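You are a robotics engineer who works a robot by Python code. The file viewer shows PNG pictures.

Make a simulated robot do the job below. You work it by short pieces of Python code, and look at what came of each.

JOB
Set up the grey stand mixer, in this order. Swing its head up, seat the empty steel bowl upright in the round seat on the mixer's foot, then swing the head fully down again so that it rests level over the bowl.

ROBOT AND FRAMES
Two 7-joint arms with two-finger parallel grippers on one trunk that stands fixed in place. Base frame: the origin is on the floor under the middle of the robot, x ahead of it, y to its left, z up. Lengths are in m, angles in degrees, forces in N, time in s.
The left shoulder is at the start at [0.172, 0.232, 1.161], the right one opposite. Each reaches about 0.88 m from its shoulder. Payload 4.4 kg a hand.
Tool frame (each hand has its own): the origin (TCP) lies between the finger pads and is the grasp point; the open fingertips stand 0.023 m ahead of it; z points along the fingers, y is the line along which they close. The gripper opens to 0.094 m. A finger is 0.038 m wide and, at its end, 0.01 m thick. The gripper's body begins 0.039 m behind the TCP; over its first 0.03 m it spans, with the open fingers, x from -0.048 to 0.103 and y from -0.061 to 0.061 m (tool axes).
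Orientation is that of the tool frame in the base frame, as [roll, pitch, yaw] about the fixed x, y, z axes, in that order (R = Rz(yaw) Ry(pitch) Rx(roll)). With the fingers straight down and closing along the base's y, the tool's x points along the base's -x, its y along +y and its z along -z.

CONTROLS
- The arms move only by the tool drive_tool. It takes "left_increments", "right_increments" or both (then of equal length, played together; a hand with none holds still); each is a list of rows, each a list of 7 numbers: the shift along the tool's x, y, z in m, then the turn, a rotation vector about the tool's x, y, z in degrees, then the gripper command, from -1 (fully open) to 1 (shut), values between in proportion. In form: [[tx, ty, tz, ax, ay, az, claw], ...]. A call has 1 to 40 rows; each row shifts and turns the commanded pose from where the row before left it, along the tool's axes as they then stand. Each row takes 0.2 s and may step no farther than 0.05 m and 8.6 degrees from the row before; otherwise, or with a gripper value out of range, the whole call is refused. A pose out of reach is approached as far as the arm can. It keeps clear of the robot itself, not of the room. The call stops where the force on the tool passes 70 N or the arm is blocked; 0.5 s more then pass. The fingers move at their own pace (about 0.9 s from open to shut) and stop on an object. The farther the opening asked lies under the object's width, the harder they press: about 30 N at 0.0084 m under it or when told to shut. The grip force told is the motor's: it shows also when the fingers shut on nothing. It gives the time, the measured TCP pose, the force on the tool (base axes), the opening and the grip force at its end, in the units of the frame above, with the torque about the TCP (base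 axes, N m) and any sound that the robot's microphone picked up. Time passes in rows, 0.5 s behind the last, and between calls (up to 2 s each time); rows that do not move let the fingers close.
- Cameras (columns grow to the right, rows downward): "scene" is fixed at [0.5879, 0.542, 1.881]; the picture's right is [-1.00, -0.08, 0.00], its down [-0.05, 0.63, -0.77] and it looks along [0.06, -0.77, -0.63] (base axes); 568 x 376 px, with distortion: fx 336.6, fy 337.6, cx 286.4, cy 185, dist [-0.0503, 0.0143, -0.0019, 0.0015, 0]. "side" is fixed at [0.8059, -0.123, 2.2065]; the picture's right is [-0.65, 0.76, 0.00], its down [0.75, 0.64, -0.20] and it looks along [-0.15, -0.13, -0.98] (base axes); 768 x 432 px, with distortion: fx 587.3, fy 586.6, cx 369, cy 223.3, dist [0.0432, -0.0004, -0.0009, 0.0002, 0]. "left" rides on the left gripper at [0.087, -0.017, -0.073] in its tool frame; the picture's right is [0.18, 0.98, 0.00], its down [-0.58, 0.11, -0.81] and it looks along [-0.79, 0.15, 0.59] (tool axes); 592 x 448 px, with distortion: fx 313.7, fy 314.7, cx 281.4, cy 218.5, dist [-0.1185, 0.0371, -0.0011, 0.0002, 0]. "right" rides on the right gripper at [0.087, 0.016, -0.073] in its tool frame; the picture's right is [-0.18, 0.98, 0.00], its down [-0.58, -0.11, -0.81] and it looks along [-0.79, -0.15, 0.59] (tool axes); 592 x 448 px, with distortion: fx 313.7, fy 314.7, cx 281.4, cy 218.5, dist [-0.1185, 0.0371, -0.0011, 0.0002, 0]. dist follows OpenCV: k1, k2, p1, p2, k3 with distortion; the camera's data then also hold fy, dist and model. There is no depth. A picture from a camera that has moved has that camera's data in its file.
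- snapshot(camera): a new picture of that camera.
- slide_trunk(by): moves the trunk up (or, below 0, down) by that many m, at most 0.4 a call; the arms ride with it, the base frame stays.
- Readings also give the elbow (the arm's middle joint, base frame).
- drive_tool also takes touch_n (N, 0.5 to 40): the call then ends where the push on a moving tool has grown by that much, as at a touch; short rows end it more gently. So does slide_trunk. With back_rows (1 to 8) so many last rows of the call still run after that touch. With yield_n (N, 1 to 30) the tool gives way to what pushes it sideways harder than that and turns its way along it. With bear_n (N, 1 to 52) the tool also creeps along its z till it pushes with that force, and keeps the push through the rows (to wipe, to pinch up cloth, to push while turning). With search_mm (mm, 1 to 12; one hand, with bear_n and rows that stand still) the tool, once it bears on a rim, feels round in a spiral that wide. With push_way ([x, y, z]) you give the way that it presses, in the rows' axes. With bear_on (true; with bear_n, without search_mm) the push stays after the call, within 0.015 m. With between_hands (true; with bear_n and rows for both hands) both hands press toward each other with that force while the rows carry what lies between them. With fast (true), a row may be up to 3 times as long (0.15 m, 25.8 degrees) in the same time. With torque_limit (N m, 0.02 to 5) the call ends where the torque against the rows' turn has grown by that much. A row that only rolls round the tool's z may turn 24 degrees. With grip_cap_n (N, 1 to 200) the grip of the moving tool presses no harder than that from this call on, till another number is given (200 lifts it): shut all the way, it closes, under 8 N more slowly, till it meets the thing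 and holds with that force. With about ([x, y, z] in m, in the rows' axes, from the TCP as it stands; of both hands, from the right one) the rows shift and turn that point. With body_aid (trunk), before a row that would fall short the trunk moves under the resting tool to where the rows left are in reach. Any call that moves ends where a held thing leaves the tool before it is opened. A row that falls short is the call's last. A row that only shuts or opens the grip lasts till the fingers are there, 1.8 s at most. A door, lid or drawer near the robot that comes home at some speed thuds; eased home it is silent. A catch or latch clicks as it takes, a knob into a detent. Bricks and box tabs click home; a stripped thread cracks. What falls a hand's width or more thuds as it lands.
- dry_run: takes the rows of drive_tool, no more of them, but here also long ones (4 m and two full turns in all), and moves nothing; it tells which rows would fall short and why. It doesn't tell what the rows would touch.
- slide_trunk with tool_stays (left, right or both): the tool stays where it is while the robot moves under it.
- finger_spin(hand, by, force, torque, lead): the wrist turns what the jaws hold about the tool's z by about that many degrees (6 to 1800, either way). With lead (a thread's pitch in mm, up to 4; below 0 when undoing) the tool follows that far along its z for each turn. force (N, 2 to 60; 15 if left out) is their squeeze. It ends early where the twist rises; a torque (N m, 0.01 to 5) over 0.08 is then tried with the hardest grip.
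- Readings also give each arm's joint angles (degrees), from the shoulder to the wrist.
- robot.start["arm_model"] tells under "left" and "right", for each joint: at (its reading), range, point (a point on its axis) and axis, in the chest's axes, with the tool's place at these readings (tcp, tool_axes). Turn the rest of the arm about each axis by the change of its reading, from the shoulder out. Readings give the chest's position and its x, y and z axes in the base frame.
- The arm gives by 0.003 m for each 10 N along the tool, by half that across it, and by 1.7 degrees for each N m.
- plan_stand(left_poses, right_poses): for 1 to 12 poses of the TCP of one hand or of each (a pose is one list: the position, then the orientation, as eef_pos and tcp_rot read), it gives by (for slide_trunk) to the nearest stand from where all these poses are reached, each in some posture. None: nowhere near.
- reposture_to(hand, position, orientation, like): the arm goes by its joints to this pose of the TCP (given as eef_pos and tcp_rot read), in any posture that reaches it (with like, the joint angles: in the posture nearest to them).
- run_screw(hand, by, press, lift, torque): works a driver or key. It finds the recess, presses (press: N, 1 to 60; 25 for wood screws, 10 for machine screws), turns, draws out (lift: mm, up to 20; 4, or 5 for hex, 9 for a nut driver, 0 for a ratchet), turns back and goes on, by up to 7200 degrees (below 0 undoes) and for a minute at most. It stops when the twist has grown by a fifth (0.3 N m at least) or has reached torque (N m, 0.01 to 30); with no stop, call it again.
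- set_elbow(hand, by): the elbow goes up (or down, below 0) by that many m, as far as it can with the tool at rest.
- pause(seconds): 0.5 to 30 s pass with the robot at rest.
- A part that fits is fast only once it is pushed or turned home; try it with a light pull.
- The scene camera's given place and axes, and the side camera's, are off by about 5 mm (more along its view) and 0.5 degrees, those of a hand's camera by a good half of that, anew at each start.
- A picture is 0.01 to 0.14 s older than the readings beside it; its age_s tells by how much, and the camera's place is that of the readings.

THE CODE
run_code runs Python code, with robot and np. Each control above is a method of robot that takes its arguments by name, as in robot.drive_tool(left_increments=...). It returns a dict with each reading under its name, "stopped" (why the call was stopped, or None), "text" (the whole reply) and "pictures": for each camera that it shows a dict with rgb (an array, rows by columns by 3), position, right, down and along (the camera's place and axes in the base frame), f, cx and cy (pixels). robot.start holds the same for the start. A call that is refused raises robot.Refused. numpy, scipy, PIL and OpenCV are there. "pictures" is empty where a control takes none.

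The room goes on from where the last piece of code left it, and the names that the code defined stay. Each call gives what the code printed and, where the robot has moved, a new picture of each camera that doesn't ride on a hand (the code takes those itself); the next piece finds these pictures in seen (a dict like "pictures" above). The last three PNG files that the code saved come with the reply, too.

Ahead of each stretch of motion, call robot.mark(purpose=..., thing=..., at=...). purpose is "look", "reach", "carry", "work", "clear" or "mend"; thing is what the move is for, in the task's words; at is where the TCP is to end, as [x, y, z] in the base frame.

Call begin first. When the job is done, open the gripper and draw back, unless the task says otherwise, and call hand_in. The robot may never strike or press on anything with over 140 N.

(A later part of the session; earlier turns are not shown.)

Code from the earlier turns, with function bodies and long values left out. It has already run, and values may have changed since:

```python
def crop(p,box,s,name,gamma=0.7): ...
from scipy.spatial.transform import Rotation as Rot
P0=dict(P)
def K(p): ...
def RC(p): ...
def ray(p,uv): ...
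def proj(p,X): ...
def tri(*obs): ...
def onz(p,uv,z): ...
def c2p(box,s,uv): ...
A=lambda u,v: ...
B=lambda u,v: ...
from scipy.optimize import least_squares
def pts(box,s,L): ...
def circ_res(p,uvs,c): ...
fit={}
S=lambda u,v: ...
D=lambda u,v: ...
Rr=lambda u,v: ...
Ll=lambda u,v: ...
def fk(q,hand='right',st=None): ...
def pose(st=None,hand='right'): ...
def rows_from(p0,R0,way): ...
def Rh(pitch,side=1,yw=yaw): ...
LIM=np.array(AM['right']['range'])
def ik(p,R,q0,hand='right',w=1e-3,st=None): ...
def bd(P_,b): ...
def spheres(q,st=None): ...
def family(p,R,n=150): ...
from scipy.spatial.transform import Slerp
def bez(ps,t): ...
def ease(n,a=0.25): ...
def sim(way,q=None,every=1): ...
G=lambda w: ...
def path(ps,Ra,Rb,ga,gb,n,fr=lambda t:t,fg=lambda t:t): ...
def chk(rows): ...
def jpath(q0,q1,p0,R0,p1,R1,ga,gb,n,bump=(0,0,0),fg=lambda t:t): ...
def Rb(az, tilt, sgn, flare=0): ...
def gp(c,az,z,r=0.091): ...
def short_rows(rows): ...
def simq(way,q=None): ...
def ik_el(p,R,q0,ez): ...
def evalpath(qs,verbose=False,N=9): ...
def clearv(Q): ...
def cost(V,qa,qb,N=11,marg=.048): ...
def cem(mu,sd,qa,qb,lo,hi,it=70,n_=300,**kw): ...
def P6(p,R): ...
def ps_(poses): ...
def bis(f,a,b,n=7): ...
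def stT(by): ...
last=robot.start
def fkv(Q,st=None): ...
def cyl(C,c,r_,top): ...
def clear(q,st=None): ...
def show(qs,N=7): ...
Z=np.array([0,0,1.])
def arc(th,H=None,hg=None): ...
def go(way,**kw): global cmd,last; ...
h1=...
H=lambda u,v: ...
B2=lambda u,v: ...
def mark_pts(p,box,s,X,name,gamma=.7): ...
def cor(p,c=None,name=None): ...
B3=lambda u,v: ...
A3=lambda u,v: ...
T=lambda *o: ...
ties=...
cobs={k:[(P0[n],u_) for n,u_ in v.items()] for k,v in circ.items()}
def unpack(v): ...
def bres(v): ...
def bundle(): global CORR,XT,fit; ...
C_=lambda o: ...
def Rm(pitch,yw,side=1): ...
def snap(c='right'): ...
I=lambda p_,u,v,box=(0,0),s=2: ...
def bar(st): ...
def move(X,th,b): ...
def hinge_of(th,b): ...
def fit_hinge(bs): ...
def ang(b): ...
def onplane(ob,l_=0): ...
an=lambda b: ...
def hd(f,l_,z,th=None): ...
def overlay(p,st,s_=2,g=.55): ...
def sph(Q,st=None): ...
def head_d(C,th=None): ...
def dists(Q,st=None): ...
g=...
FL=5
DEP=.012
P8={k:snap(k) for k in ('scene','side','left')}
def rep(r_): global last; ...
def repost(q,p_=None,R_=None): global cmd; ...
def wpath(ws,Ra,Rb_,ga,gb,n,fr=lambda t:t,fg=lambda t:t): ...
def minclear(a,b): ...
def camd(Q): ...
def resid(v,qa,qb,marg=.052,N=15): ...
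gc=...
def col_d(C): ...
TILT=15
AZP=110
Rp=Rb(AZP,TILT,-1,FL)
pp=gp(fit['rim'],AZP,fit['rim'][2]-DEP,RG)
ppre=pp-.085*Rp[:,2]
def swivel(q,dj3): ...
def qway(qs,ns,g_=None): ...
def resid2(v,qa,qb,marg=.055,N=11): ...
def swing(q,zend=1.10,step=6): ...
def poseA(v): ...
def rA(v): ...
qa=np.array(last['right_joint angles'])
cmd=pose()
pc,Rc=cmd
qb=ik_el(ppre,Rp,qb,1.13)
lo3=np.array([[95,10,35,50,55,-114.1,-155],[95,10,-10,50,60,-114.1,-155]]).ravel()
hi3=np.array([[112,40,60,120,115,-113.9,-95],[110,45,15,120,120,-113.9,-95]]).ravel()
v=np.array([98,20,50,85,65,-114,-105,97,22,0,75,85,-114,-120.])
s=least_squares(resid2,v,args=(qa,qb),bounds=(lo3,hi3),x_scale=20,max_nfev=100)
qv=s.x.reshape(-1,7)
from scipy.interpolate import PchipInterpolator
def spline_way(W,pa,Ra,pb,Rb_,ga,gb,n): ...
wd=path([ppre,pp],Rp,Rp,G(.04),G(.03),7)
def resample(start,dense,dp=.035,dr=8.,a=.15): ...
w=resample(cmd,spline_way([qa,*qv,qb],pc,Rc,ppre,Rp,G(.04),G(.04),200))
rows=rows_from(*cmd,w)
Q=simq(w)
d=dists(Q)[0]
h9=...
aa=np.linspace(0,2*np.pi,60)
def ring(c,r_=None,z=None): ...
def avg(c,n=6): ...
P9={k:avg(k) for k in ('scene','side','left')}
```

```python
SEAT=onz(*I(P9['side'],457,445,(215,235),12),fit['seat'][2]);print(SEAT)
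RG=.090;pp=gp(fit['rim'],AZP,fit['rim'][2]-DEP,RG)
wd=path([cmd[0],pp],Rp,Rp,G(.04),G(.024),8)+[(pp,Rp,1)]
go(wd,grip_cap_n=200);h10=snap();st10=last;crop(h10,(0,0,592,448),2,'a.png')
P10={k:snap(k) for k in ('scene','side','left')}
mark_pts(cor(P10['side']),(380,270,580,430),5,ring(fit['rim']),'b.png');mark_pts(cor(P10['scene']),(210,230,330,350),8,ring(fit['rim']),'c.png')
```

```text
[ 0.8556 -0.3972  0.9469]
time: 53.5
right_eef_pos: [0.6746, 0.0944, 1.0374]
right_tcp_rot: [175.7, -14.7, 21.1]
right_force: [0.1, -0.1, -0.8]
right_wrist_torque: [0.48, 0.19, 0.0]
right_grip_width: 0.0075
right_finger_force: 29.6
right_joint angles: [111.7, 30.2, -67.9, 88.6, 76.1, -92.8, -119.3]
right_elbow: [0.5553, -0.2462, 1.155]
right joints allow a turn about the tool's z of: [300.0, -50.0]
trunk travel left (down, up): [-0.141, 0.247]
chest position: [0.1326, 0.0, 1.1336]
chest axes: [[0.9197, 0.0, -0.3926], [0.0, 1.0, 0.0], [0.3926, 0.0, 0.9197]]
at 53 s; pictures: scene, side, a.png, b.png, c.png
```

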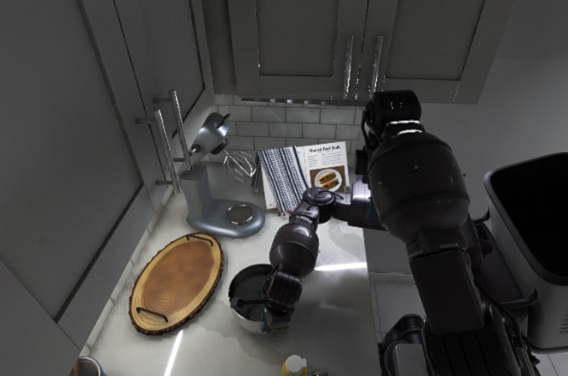

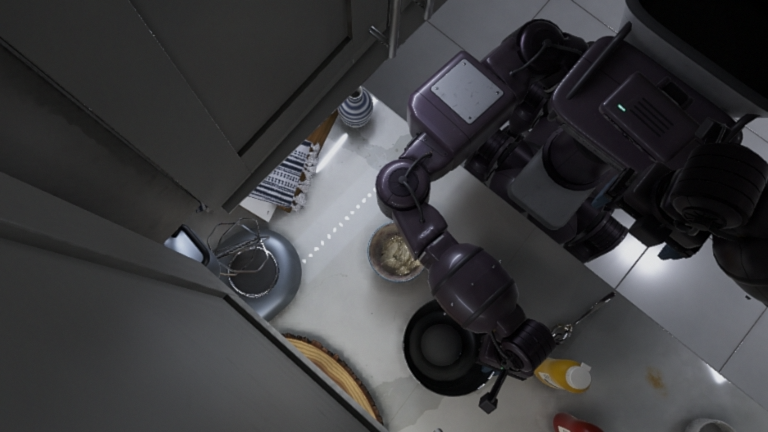

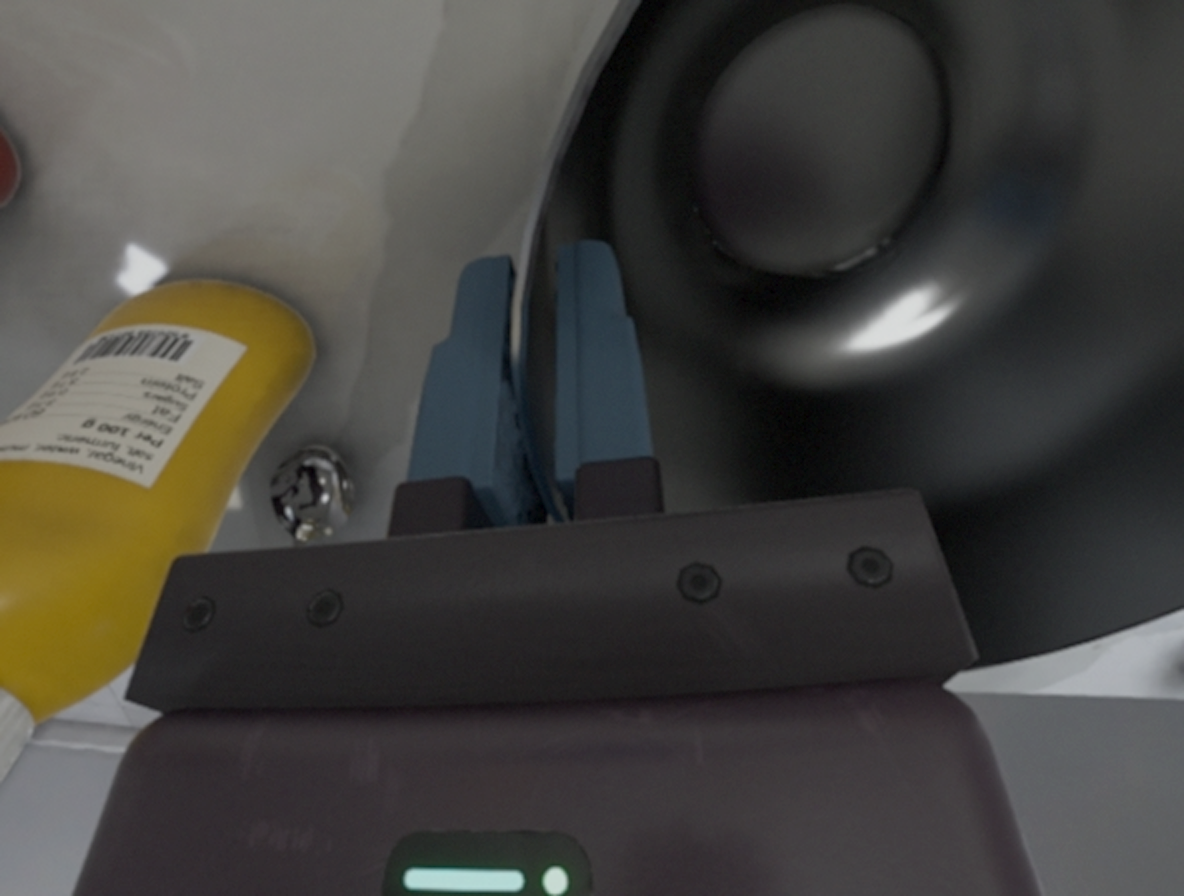

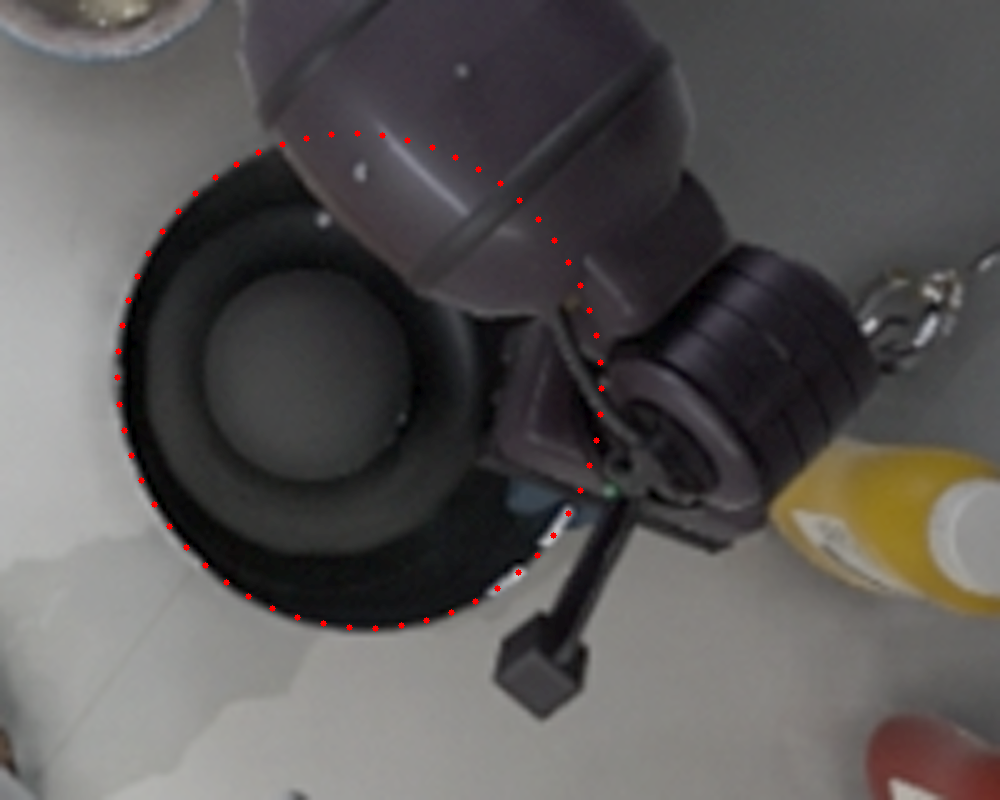

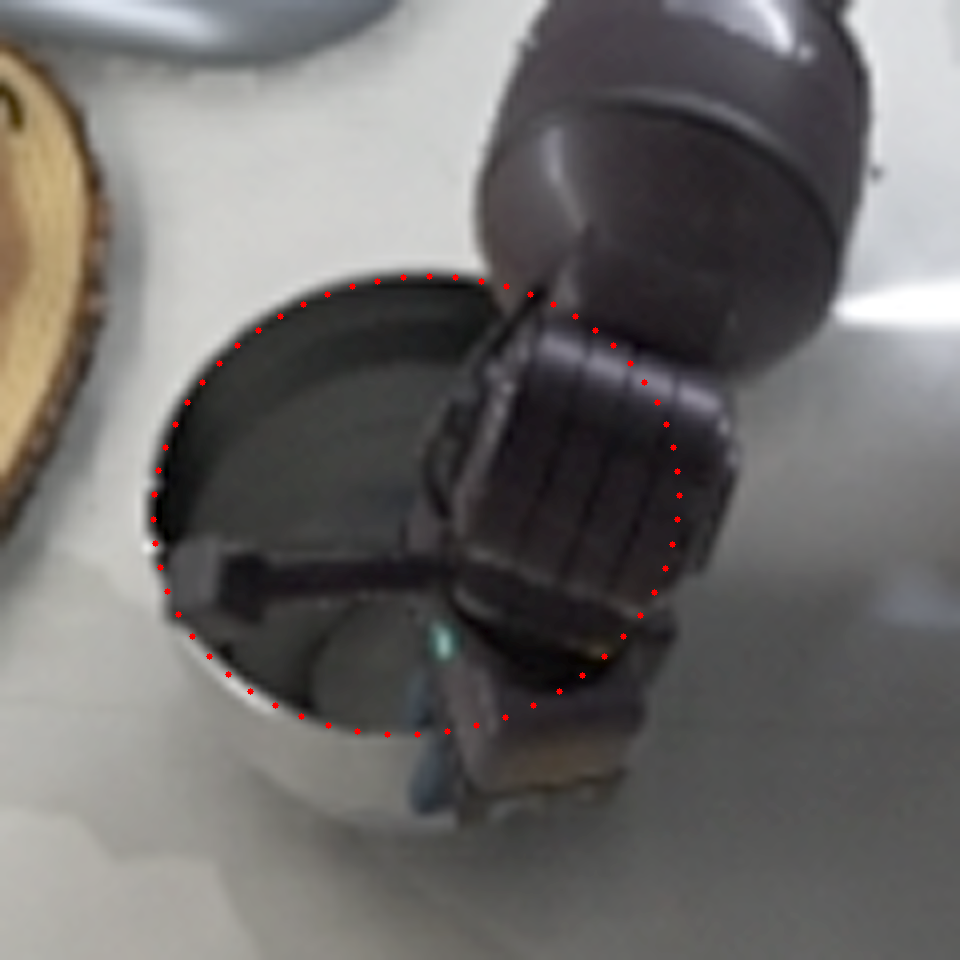

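```python
BOWL=False;AZS=72
def bowl_pose(cx,cy,zrim,az): return gp((cx,cy),az,zrim-DEP,RG),Rb(az,TILT,-1,FL)
c0=fit['rim'];dense=[]
for t in np.linspace(0,1,101)[1:]:
    c=bez([c0[:3],c0[:3]+[0,0,.07],(.74,-.04,1.122),(.825,-.20,1.115)],t);dense.append((*bowl_pose(*c,AZP+(80-AZP)*t*t),1))
w=resample(cmd,dense,dp=.025,dr=5,a=.25)
w2=[(*bowl_pose(*bez([(.825,-.2,1.115),(.855,-.27,1.10),(SEAT[0],SEAT[1],1.098)],t),80+(AZS-80)*t),1) for t in np.linspace(0,1,9)[1:]]+[(*bowl_pose(SEAT[0],SEAT[1],1.08,AZS),1)]
sim(w+w2,every=3);chk(rows_from(*cmd,w+w2))
```

```text
0 [0.6752 0.095  1.0464] [ 113.   30.  -68.   88.   76.  -94. -119.] 0.0 [ 0.5561 -0.2429  1.1621] ('mustard', 0.033)
3 [0.6963 0.0731 1.092 ] [ 116.   32.  -66.   85.   79.  -97. -120.] 0.0 [ 0.5539 -0.2524  1.1867] ('mustard', 0.071)
6 [0.743  0.0186 1.105 ] [ 115.   37.  -66.   80.   79.  -98. -121.] 0.0 [ 0.551  -0.2793  1.1931] ('vase', 0.129)
9 [ 0.7882 -0.0392  1.1056] [ 115.   40.  -66.   74.   78.  -98. -123.] 0.0 [ 0.5477 -0.3011  1.1933] ('vase', 0.121)
12 [ 0.8289 -0.0947  1.1037] [ 114.   42.  -67.   66.   77.  -97. -125.] 0.0 [ 0.5454 -0.3132  1.193 ] ('vase', 0.118)
15 [ 0.8492 -0.13    1.0995] [ 114.   43.  -67.   61.   76.  -96. -128.] 0.0 [ 0.5438 -0.3211  1.1912] ('vase', 0.115)
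18 [ 0.8694 -0.197   1.0913] [ 112.   47.  -67.   57.   76.  -94. -133.] 0.0 [ 0.5373 -0.3467  1.1869] ('whisk', 0.069)
21 [ 0.8813 -0.2802  1.0867] [ 110.   52.  -67.   53.   76.  -92. -139.] 0.0 [ 0.5261 -0.3785  1.1847] ('whisk', 0.016)
23 [ 0.8835 -0.3116  1.068 ] [ 108.   53.  -67.   53.   76.  -90. -140.] 0.0 [ 0.5211 -0.3923  1.1757] ('whisk', -0.011)
24 max step 0.031 2.9 every row is in reach
at 53 s; pictures: scene, side
```

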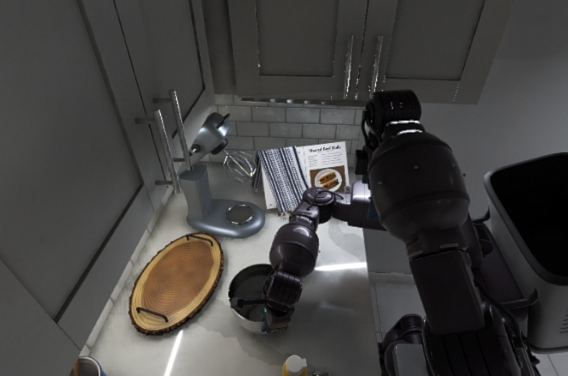

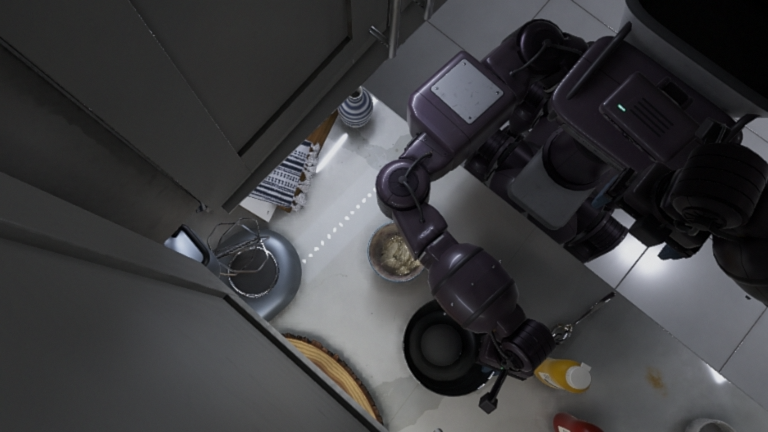

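```python
robot.mark(purpose='carry',thing="steel bowl",at=[float(x) for x in w2[-1][0]])
go(w);h11=snap();st11=last;crop(h11,(0,0,592,448),2,'a.png')
P11={k:snap(k) for k in ('scene','side','left')};cs=np.array([.825,-.20,1.115,.0927])
mark_pts(cor(P11['side']),(210,200,410,400),5,np.r_[ring(cs),ring(cs,.0438,1.115-.1336)],'b.png');mark_pts(cor(P11['scene']),(180,150,300,280),8,ring(cs),'c.png')
```

```text
time: 57.6
right_eef_pos: [0.8403, -0.1132, 1.1023]
right_tcp_rot: [175.0, -14.9, -9.0]
right_force: [-0.1, 0.1, -5.5]
right_wrist_torque: [0.49, -0.08, -0.02]
right_grip_width: 0.0075
right_finger_force: 30.4
right_joint angles: [114.1, 42.3, -67.0, 62.8, 76.8, -96.0, -126.4]
right_elbow: [0.5449, -0.316, 1.1916]
right joints allow a turn about the tool's z of: [310.0, -40.0]
trunk travel left (down, up): [-0.141, 0.247]
chest position: [0.1325, -0.0001, 1.1334]
chest axes: [[0.9195, 0.0, -0.393], [0.0, 1.0, 0.0001], [0.393, -0.0001, 0.9195]]
at 58 s; pictures: scene, side, a.png, b.png, c.png
```

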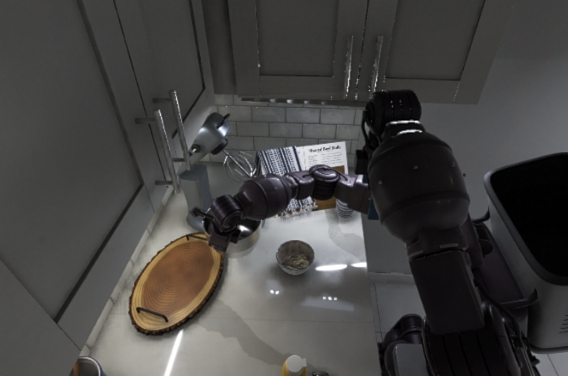

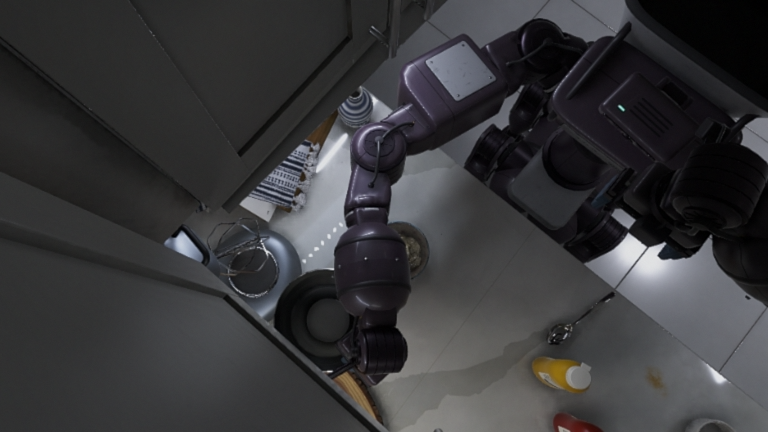

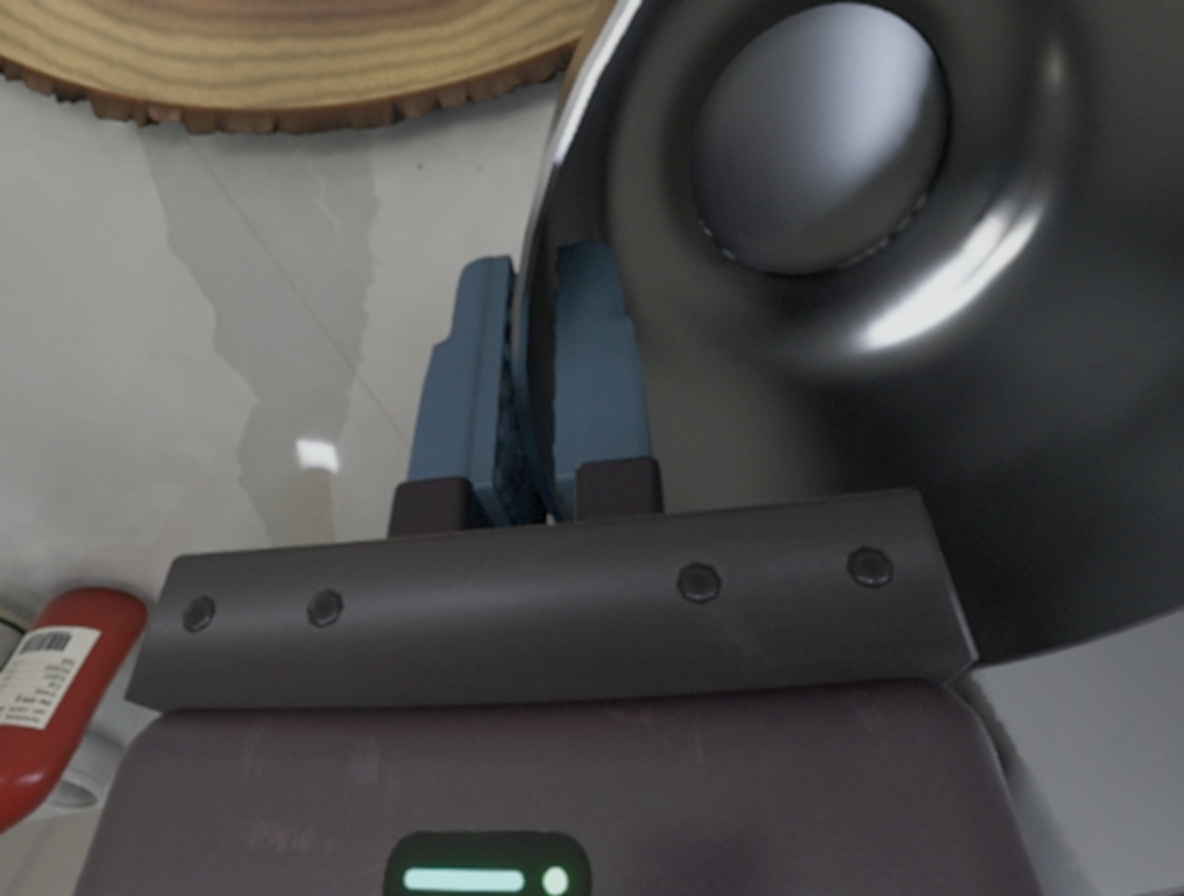

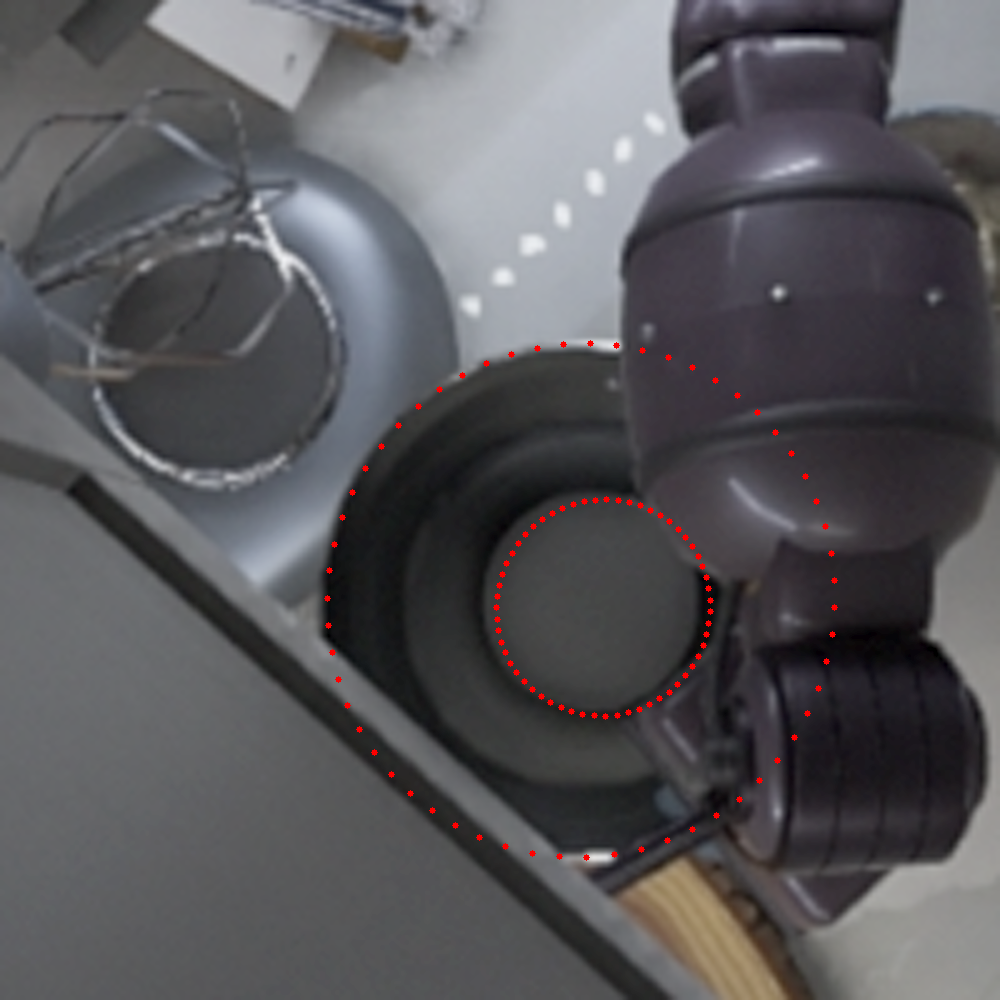

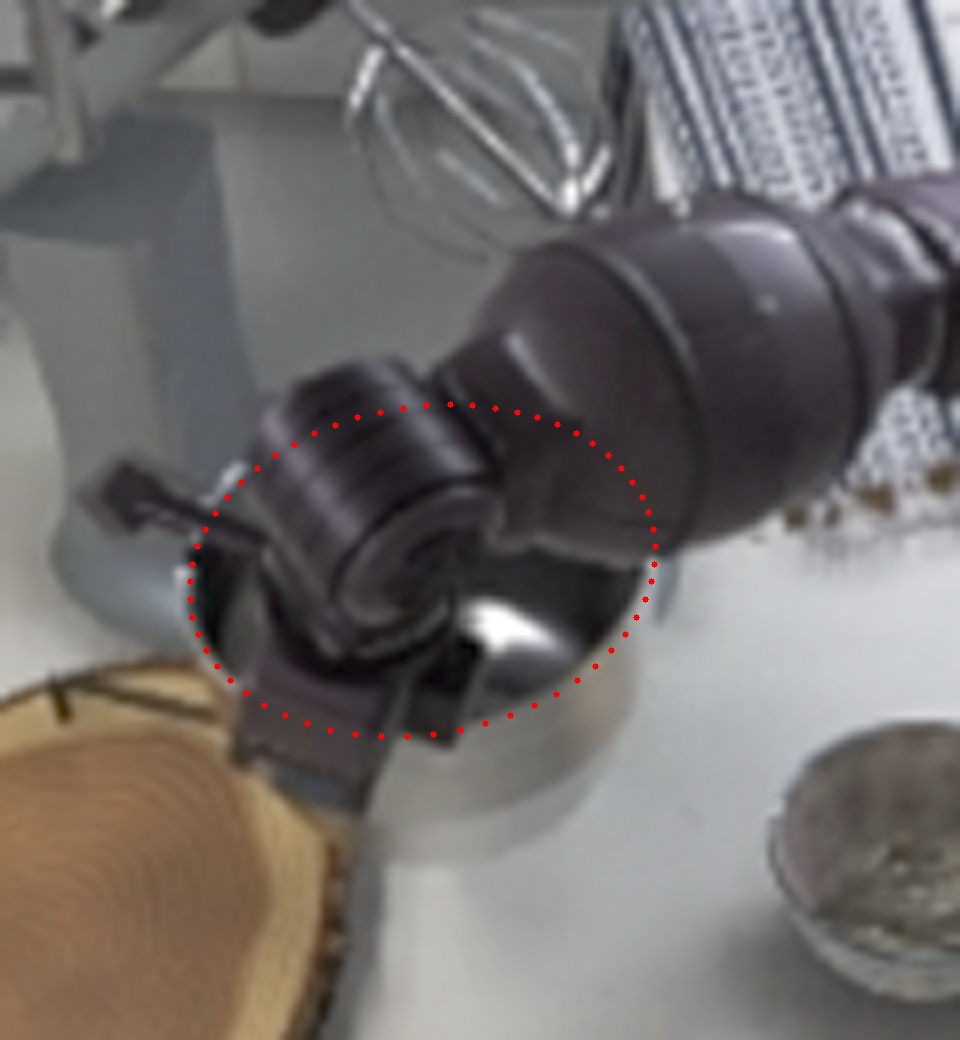

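```python
HB=fit['rim'][2]-fit['bot'][2];a2=np.linspace(0,2*np.pi,721)
def bowl_rings(v):
    R_=Rot.from_rotvec([v[3],v[4],0]);u_=np.c_[np.cos(a2),np.sin(a2),0*a2]
    return {'bot':v[:3]+R_.apply(u_*fit['bot'][3]),'rim':v[:3]+R_.apply(u_*fit['rim'][3]+[0,0,HB])}
def pd(p_,X,uvs):
    c=(X-p_['position'])@RC(p_).T;X=X[c[:,2]>.5*np.linalg.norm(c,axis=1)];q=proj(p_,X);out=[]
    for uv in uvs:
        i=np.clip(np.argmin(np.linalg.norm(q-uv,axis=1)),1,len(q)-2);t=q[i+1]-q[i-1];t/=np.linalg.norm(t);e_=np.array(uv)-q[i];out.append(t[0]*e_[1]-t[1]*e_[0])
    return np.array(out)
def fit_bowl(obs,v0):
    s=least_squares(lambda v:np.concatenate([pd(cor(p_),bowl_rings(v)[k],uv)/sg for p_,k,uv,sg in obs]),v0,x_scale=[.001]*3+[.01]*2,diff_step=None);print('bowl',s.x[:3],np.degrees(s.x[3:]),np.std(s.fun));return s.x
hb=pts((0,0),2,[(850,2),(780,22),(720,80),(694,160),(705,230),(745,266),(800,275),(860,260),(920,205),(947,120),(935,50),(900,14)])
hr=pts((0,0),2,[(985,668),(1050,655),(1120,634),(1180,611)])
obs=[(h11,'bot',hb,1),(h11,'rim',hr,2),
(P11['side'],'bot',pts((210,200),5,[(595,490),(520,520),(486,600),(520,682),(595,712),(680,668),(701,605)]),.6),
(P11['side'],'rim',pts((210,200),5,[(600,343),(500,356),(410,410),(345,500),(322,600),(560,858),(600,859)]),.6),
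(P11['scene'],'rim',pts((180,150),8,[(183,580),(205,665),(228,475),(520,705),(600,650),(648,570)]),.8)]
vb=fit_bowl(obs,np.array([.825,-.2,.981,0,0]))
p_,R_=pose();foot_t=R_.T@(vb[:3]-p_);axis_t=R_.T@Rot.from_rotvec([vb[3],vb[4],0]).apply(Z)
foot_c=cmd[1].T@(vb[:3]-cmd[0]);axis_c=cmd[1].T@Rot.from_rotvec([vb[3],vb[4],0]).apply(Z);print(foot_t,foot_c)
W_=lambda u_,v_:I(P8['side'],u_,v_,(150,170),6);V_=lambda u_,v_:I(P11['scene'],u_,v_,(180,150),8)
print('whisk tip',tri(W_(660,408),V_(560,215)))
for o in [V_(485,258),V_(420,245),V_(370,190)]: print([onplane(o,l_).round(3) for l_ in (0,.02,.04)])
def tool_for(foot,az):
    R_=Rb(az,TILT,-1,FL);a_=R_@axis_c;R_=Rot.from_rotvec(np.cross(a_,Z)).as_matrix()@R_;return np.array(foot)-R_@foot_c,R_
for az in (68,72,76):
  for zf in (.946,.967):
    p_,R_=tool_for((SEAT[0],SEAT[1],zf),az);q=ik_el(p_,R_,[110,53,-67,53,76,-90,-140],1.18);C,r_,_,_=sph(q[None])
    print(az,zf,p_,'body-whisk',head_d(p_+g@R_.T)[1].min().round(3),'cam-head',head_d(p_+gc@R_.T)[0].min().round(3),'arm-whisk',(head_d(C[0,:16])[1]-r_[:16]).min().round(3),'rim-whisk',head_d(np.array([[x,SEAT[1],zf+HB] for x in np.linspace(.76,.95,40)]))[1].min().round(3))
crop(P11['left'],(0,0,310,300),3.5,'a.png')
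```

```text
bowl [ 0.8274 -0.2048  0.9853] [-1.9041 -0.4485] 0.9526058706674307
[-0.0285  0.0823  0.1211] [-0.0294  0.0837  0.122 ]
whisk tip (array([ 0.7956, -0.3853,  1.1476]), [array([-0.5,  0.9]), array([ 0.5, -0.1])])
[array([ 0.837, -0.396,  1.112]), array([ 0.831, -0.375,  1.129]), array([ 0.826, -0.354,  1.146])]
[array([ 0.867, -0.4  ,  1.114]), array([ 0.861, -0.379,  1.131]), array([ 0.855, -0.358,  1.148])]
[array([ 0.888, -0.403,  1.142]), array([ 0.881, -0.382,  1.159]), array([ 0.875, -0.361,  1.175])]
68 0.946 [ 0.8881 -0.3125  1.0666] body-whisk 0.016 cam-head 0.034 arm-whisk -0.014 rim-whisk 0.045
68 0.967 [ 0.8881 -0.3125  1.0876] body-whisk 0.01 cam-head 0.019 arm-whisk -0.006 rim-whisk 0.024
72 0.946 [ 0.8821 -0.3105  1.0666] body-whisk 0.014 cam-head 0.037 arm-whisk -0.013 rim-whisk 0.045
72 0.967 [ 0.8821 -0.3105  1.0876] body-whisk 0.009 cam-head 0.022 arm-whisk -0.005 rim-whisk 0.024
76 0.946 [ 0.876  -0.3088  1.0666] body-whisk 0.011 cam-head 0.041 arm-whisk -0.011 rim-whisk 0.045
76 0.967 [ 0.876  -0.3088  1.0876] body-whisk 0.008 cam-head 0.026 arm-whisk -0.004 rim-whisk 0.024
at 58 s; pictures: a.png
```

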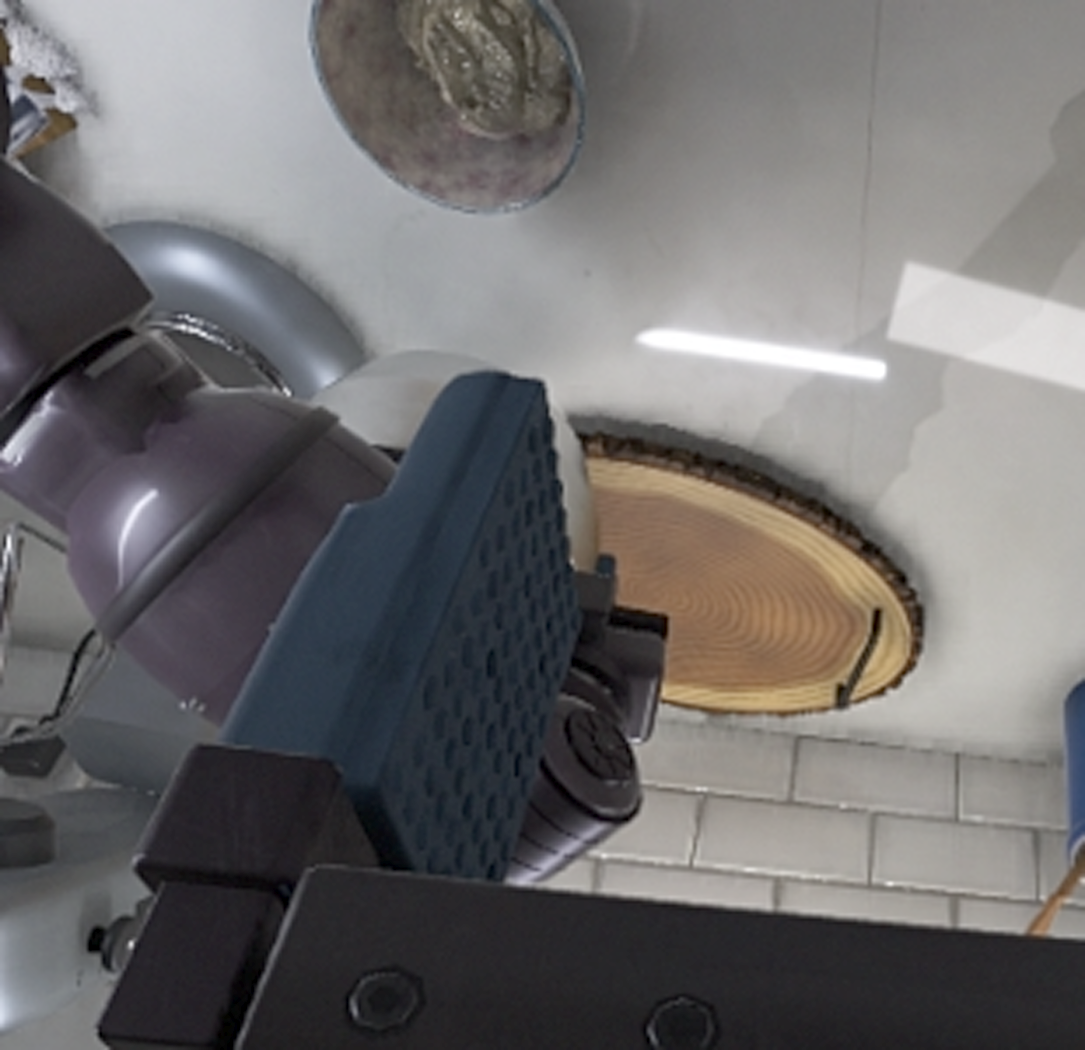

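```python
L5=lambda u_,v_:I(P0['left'],u_,v_,(0,50),5);H1=lambda u_,v_:I(h1,u_,v_)
def wv(v,k,j,th):
    r_=[0,v[0],v[2],v[4],0][j];z=[v[6],v[1],v[3],v[5],v[7]][j];a=np.radians(v[8]+60*k)
    return hd(v[9]-r_*np.cos(a),v[10]+r_*np.sin(a),z,th)+(np.array([-.001,0,0]) if th else 0)
wo=[(W_(470,610),1,1,1),(W_(648,603),1,2,1),(W_(706,530),1,3,1),(W_(660,408),0,4,1),(W_(520,630),2,2,1),(W_(620,530),2,3,1),(W_(712,405),0,3,1),(W_(637,298),5,3,1),(W_(545,292),5,2,1),(W_(525,318),4,3,1),
(V_(560,215),0,4,1),(V_(385,42),0,0,1),(L5(160,512),0,0,0),(L5(288,342),0,4,0),(L5(297,303),1,3,0),(L5(362,445),2,2,0),(L5(362,378),2,3,0),(L5(122,315),0,2,0),(L5(190,282),0,3,0),(H1(303,137),0,0,0),(H1(55,208),0,4,0)]
s=least_squares(lambda v:np.concatenate([proj(o[0],wv(v,k,j,v[11]*up))[0]-o[1] for o,k,j,up in wo]),[.033,1.06,.045,1.01,.033,.97,1.079,.956,0,.1,0,43],loss='soft_l1',x_scale=[.01]*8+[10,.01,.01,2]);wp=s.x;print(wp,np.round(s.fun,1))
WH=np.array([wv(wp,k,j,wp[11])*(1-t)+wv(wp,k,j+1,wp[11])*t for k in range(6) for j in range(4) for t in np.linspace(0,1,9)])
mark_pts(cor(P9['side']),(190,200,300,310),9,WH,'a.png');mark_pts(cor(P9['scene']),(205,135,275,195),12,WH,'b.png')
print('lowest',WH[:,2].min())
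def hand_wh(p_,R_):
    L=(WH-p_)@R_;return min(bd(L,([-.048,-.047,-.06],[.033,.047,-.039])).min(),bd(L,([-.027,-.045,-.092],[.027,.045,-.06])).min())-.002
def arm_wh(q):
    C,r_,_,_=sph(np.array([q]));return (np.linalg.norm(C[0,:17,None]-WH,axis=2).min(1)-r_[:17]).min()-.002
for az in (65,72,80):
  for ez in (1.18,1.24,1.28,1.30):
    out=[]
    for zf in (.946,.964):
        p_,R_=tool_for((SEAT[0],SEAT[1],zf),az);q=ik_el(p_,R_,[120,53,-97,53,96,-80,-140],ez);out+=[hand_wh(p_,R_),arm_wh(q)]
    print(az,ez,np.round(out,3),np.round(q),fk(q)[2][3])
```

```text
[ 0.0322  1.0749  0.0552  1.019   0.039   0.9777  1.0794  0.9633 26.6447
  0.0988  0.0014 42.2645] [ 0.  -0.   1.5 -1.1  0.8 -3.6 -0.7 -0.9  1.5 -0.2  0.3  0.5  0.5 -2.4
 -1.7  0.1 -2.  -0.6  2.3  1.6  1.4  0.1 -0.1 -0.8 -0.1 -0.8 -1.1 -1.6
 12.  13.2 -8.1 12.1 -5.9  8.4 27.3  3.7 20.3  3.3  0.1  0.2  0.1 -0.5]
lowest 1.1309478972377678
65 1.18 [ 0.017 -0.016  0.013 -0.014] [ 109.   50.  -64.   46.   74.  -92. -137.] [ 0.5288 -0.3729  1.18  ]
65 1.24 [ 0.017 -0.009  0.013 -0.005] [ 123.   52. -101.   46.  102.  -80. -137.] [ 0.5211 -0.3639  1.24  ]
65 1.28 [0.017 0.005 0.013 0.009] [ 132.   48. -130.   45.  127.  -70. -142.] [ 0.518 -0.334  1.28 ]
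65 1.3 [0.017 0.01  0.013 0.012] [ 138.   42. -151.   45.  148.  -65. -148.] [ 0.5181 -0.2997  1.3   ]
72 1.18 [ 0.017 -0.015  0.008 -0.013] [ 109.   53.  -65.   52.   76.  -91. -141.] [ 0.5209 -0.3916  1.18  ]
72 1.24 [ 0.017 -0.008  0.008 -0.004] [ 122.   55.  -97.   52.  100.  -79. -141.] [ 0.5129 -0.3839  1.24  ]
72 1.28 [0.017 0.003 0.008 0.006] [ 131.   52. -121.   52.  119.  -70. -144.] [ 0.5092 -0.36    1.28  ]
72 1.3 [0.017 0.008 0.008 0.006] [ 136.   49. -135.   51.  131.  -66. -148.] [ 0.5083 -0.3384  1.3   ]
80 1.18 [ 0.013 -0.012  0.002 -0.008] [ 108.   56.  -65.   58.   79.  -90. -146.] [ 0.5116 -0.4104  1.18  ]
80 1.24 [ 0.013 -0.004  0.002  0.   ] [ 121.   59.  -94.   58.   99.  -78. -146.] [ 0.5034 -0.4034  1.24  ]
80 1.28 [0.013 0.003 0.002 0.001] [ 130.   56. -116.   58.  114.  -70. -148.] [ 0.4994 -0.3832  1.28  ]
80 1.3 [0.013 0.003 0.002 0.001] [ 135.   54. -127.   58.  124.  -66. -151.] [ 0.4981 -0.3663  1.3   ]
at 58 s; pictures: a.png, b.png
```

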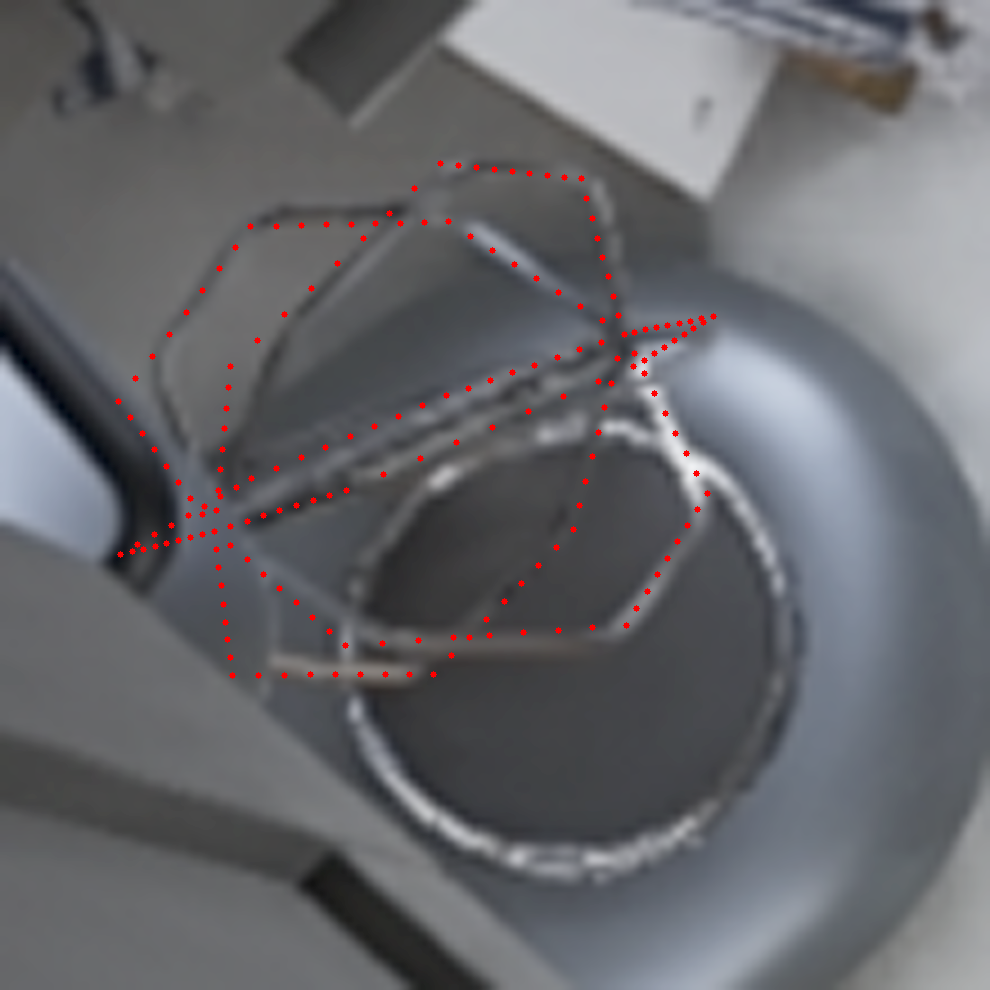

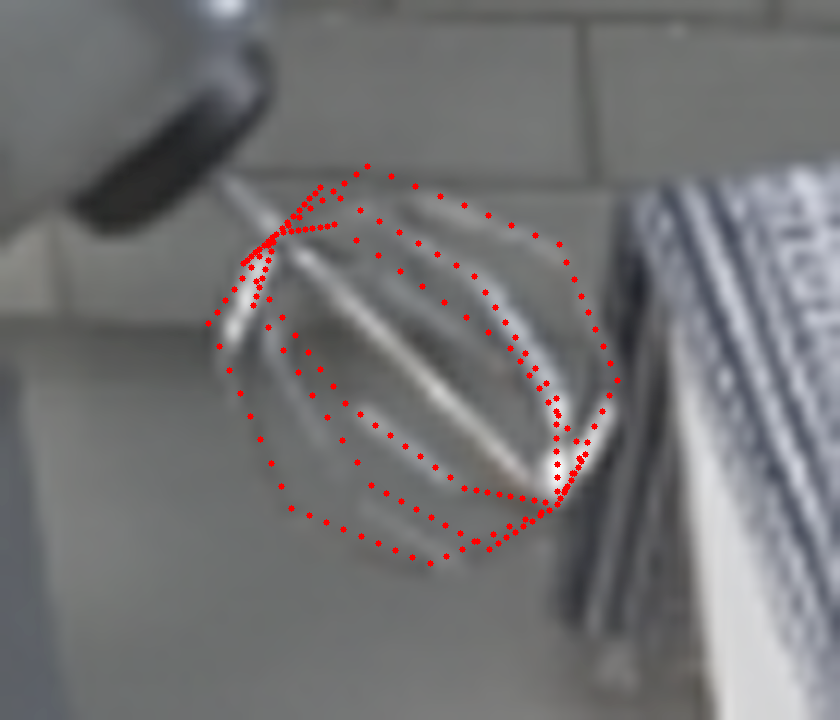

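```python
def tool_for(foot,az,lean=0):
    R_=Rb(az,TILT,-1,FL);a_=R_@axis_c;rad=np.array([np.cos(np.radians(az+15)),np.sin(np.radians(az+15)),0])
    R_=Rot.from_rotvec(np.radians(lean)*np.cross(Z,rad)).as_matrix()@Rot.from_rotvec(np.cross(a_,Z)).as_matrix()@R_;return np.array(foot)-R_@foot_c,R_
AZS=66;LEAN=2
pS,RS=tool_for((SEAT[0],SEAT[1],.966),AZS,LEAN)
sl=Slerp([0,1],Rot.from_matrix([cmd[1],RS]));dense=[]
for t in np.linspace(0,1,101)[1:]:
    f=bez([vb[:3],(.84,-.25,.968),(SEAT[0]+.002,-.32,.966),(SEAT[0],SEAT[1],.966)],t);R_=sl(min(1,t/.75)).as_matrix();dense.append((f-R_@foot_c,R_,1))
w=resample(cmd,dense,dp=.018,dr=4,a=.3)
def rim_wh(p_,R_):
    a_=R_@axis_c;c=p_+R_@foot_c+HB*a_;d=WH-c;h=d@a_;return np.hypot(np.linalg.norm(d-np.outer(h,a_),axis=1)-.0927,h).min()-.002
q=ik_el(*cmd,[130,45,-120,62,115,-70,-135],1.315);print(q)
for p_,R_,_ in w+[(pS-.02*Z,RS,1)]:
    q,_=ik(p_,R_,q);print(p_,np.round(q),fk(q)[2][3],np.round([hand_wh(p_,R_),arm_wh(q),rim_wh(p_,R_),head_d(p_+gc@R_.T)[0].min(),dists(q[None])[0]['head'][0]],3))
```

```text
[ 138.4949   40.9254 -118.3118   62.7129  116.4404  -71.0243 -129.4013]
[ 0.8426 -0.1153  1.1016] [ 138.   41. -118.   62.  116.  -71. -129.] [ 0.5154 -0.2789  1.3136] [0.18  0.162 0.064 0.193 0.181]
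[ 0.8461 -0.1228  1.0992] [ 138.   41. -119.   62.  116.  -71. -129.] [ 0.5163 -0.2809  1.3111] [0.173 0.155 0.06  0.185 0.175]
[ 0.8511 -0.1338  1.0962] [ 137.   42. -119.   61.  116.  -71. -130.] [ 0.5175 -0.284   1.3075] [0.162 0.147 0.055 0.173 0.167]
[ 0.8575 -0.1487  1.093 ] [ 136.   42. -119.   59.  117.  -71. -130.] [ 0.5189 -0.2881  1.3029] [0.149 0.135 0.046 0.158 0.155]
[ 0.8639 -0.165   1.0904] [ 136.   43. -120.   57.  117.  -72. -130.] [ 0.5203 -0.2926  1.2982] [0.135 0.123 0.034 0.141 0.141]
[ 0.8699 -0.1816  1.0883] [ 135.   43. -120.   56.  117.  -72. -131.] [ 0.5214 -0.2971  1.2936] [0.121 0.11  0.026 0.124 0.125]
[ 0.8755 -0.1984  1.0868] [ 134.   44. -120.   54.  117.  -72. -132.] [ 0.5224 -0.3015  1.2891] [0.107 0.098 0.025 0.108 0.11 ]
[ 0.8805 -0.2154  1.0856] [ 133.   44. -120.   52.  117.  -73. -132.] [ 0.5233 -0.3058  1.2847] [0.093 0.085 0.031 0.092 0.095]
[ 0.8851 -0.2325  1.0848] [ 132.   45. -121.   50.  117.  -73. -133.] [ 0.5241 -0.3101  1.2803] [0.079 0.071 0.026 0.079 0.08 ]
[ 0.8891 -0.2498  1.0842] [ 131.   45. -121.   48.  118.  -74. -134.] [ 0.5248 -0.3142  1.2759] [0.065 0.057 0.027 0.063 0.063]
[ 0.8909 -0.2674  1.0838] [ 131.   46. -121.   47.  118.  -74. -136.] [ 0.5238 -0.3216  1.2735] [0.05  0.043 0.036 0.047 0.048]
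[ 0.8916 -0.2839  1.0836] [ 131.   47. -121.   47.  118.  -73. -137.] [ 0.5223 -0.3293  1.272 ] [0.036 0.03  0.046 0.034 0.036]
[ 0.8918 -0.2964  1.0835] [ 130.   48. -121.   46.  117.  -73. -138.] [ 0.521  -0.3351  1.271 ] [0.026 0.02  0.05  0.026 0.027]
[ 0.8918 -0.305   1.0835] [ 130.   49. -121.   46.  117.  -73. -139.] [ 0.52   -0.3392  1.2703] [0.02  0.014 0.051 0.022 0.022]
[ 0.8917 -0.3096  1.0835] [ 130.   49. -121.   46.  117.  -73. -140.] [ 0.5195 -0.3414  1.27  ] [0.017 0.011 0.051 0.02  0.02 ]
[ 0.8917 -0.3096  1.0635] [ 129.   49. -121.   47.  117.  -71. -139.] [ 0.5213 -0.3437  1.2627] [0.024 0.004 0.068 0.035 0.034]
at 58 s; pictures: none, as the robot has not moved
```

```python
q=ik_el(*cmd,[140,38,-135,62,130,-65,-135],1.342);print(q,clear(q))
rep(robot.set_elbow(hand='right',by=float(1.342-last['right_elbow'][2])))
q=np.array(last['right_joint angles'])
for p_,R_,_ in w+[(pS-.02*Z,RS,1)]:
    q,_=ik(p_,R_,q);aw=arm_wh(q)
print(np.round(q),fk(q)[2][3],aw,cmd[0],pose()[0]);chk(rows_from(*cmd,w))
if aw>.008 and not last['stopped']:
    go(w);h12=snap();st12=last;crop(h12,(0,0,592,448),2,'a.png');print(pS,Rot.from_matrix(RS).as_euler('xyz',degrees=True))
    P12={k:avg(k,3) for k in ('scene','side','left')}
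    crop(P12['side'],(160,170,340,340),6,'b.png');crop(P12['scene'],(170,120,300,245),8,'c.png')
```

```text
[ 144.7229   36.4363 -133.6855   62.4679  130.8801  -64.2008 -134.3372] ('rh', 0.097)
time: 60.1
right_eef_pos: [0.841, -0.115, 1.101]
right_tcp_rot: [175.0, -14.9, -9.0]
right_force: [0.3, 0.3, -5.5]
right_wrist_torque: [0.51, -0.08, -0.01]
right_grip_width: 0.0075
right_finger_force: 29.6
right_joint angles: [144.6, 36.8, -133.4, 62.7, 130.5, -64.1, -134.0]
right_elbow: [0.5013, -0.2493, 1.3405]
trunk travel left (down, up): [-0.141, 0.247]
chest position: [0.1329, 0.0003, 1.1329]
chest axes: [[0.9188, 0.0001, -0.3948], [0.0, 1.0, 0.0002], [0.3948, -0.0002, 0.9188]]
[ 134.   46. -137.   47.  131.  -66. -142.] [ 0.5208 -0.3217  1.2819] 0.01211680193159072 [ 0.8406 -0.1114  1.103 ] [ 0.841 -0.115  1.101]
15 max step 0.018 1.7 every row is in reach
time: 63.5
right_eef_pos: [0.8923, -0.3107, 1.0821]
right_tcp_rot: [174.5, -14.8, -22.9]
right_force: [0.7, -0.3, -5.8]
right_wrist_torque: [0.47, -0.22, -0.03]
right_grip_width: 0.0075
right_finger_force: 30.1
right_joint angles: [130.2, 49.1, -121.1, 46.2, 117.2, -73.4, -139.3]
right_elbow: [0.5209, -0.3415, 1.27]
right joints allow a turn about the tool's z of: [310.0, -30.0]
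trunk travel left (down, up): [-0.141, 0.247]
chest position: [0.1331, 0.0003, 1.1324]
chest axes: [[0.9181, 0.0, -0.3963], [0.0, 1.0, 0.0002], [0.3963, -0.0002, 0.9181]]
[ 0.8917 -0.3096  1.0835] [174.6913 -14.684  -22.633 ]
at 64 s; pictures: scene, side, a.png, b.png, c.png
```

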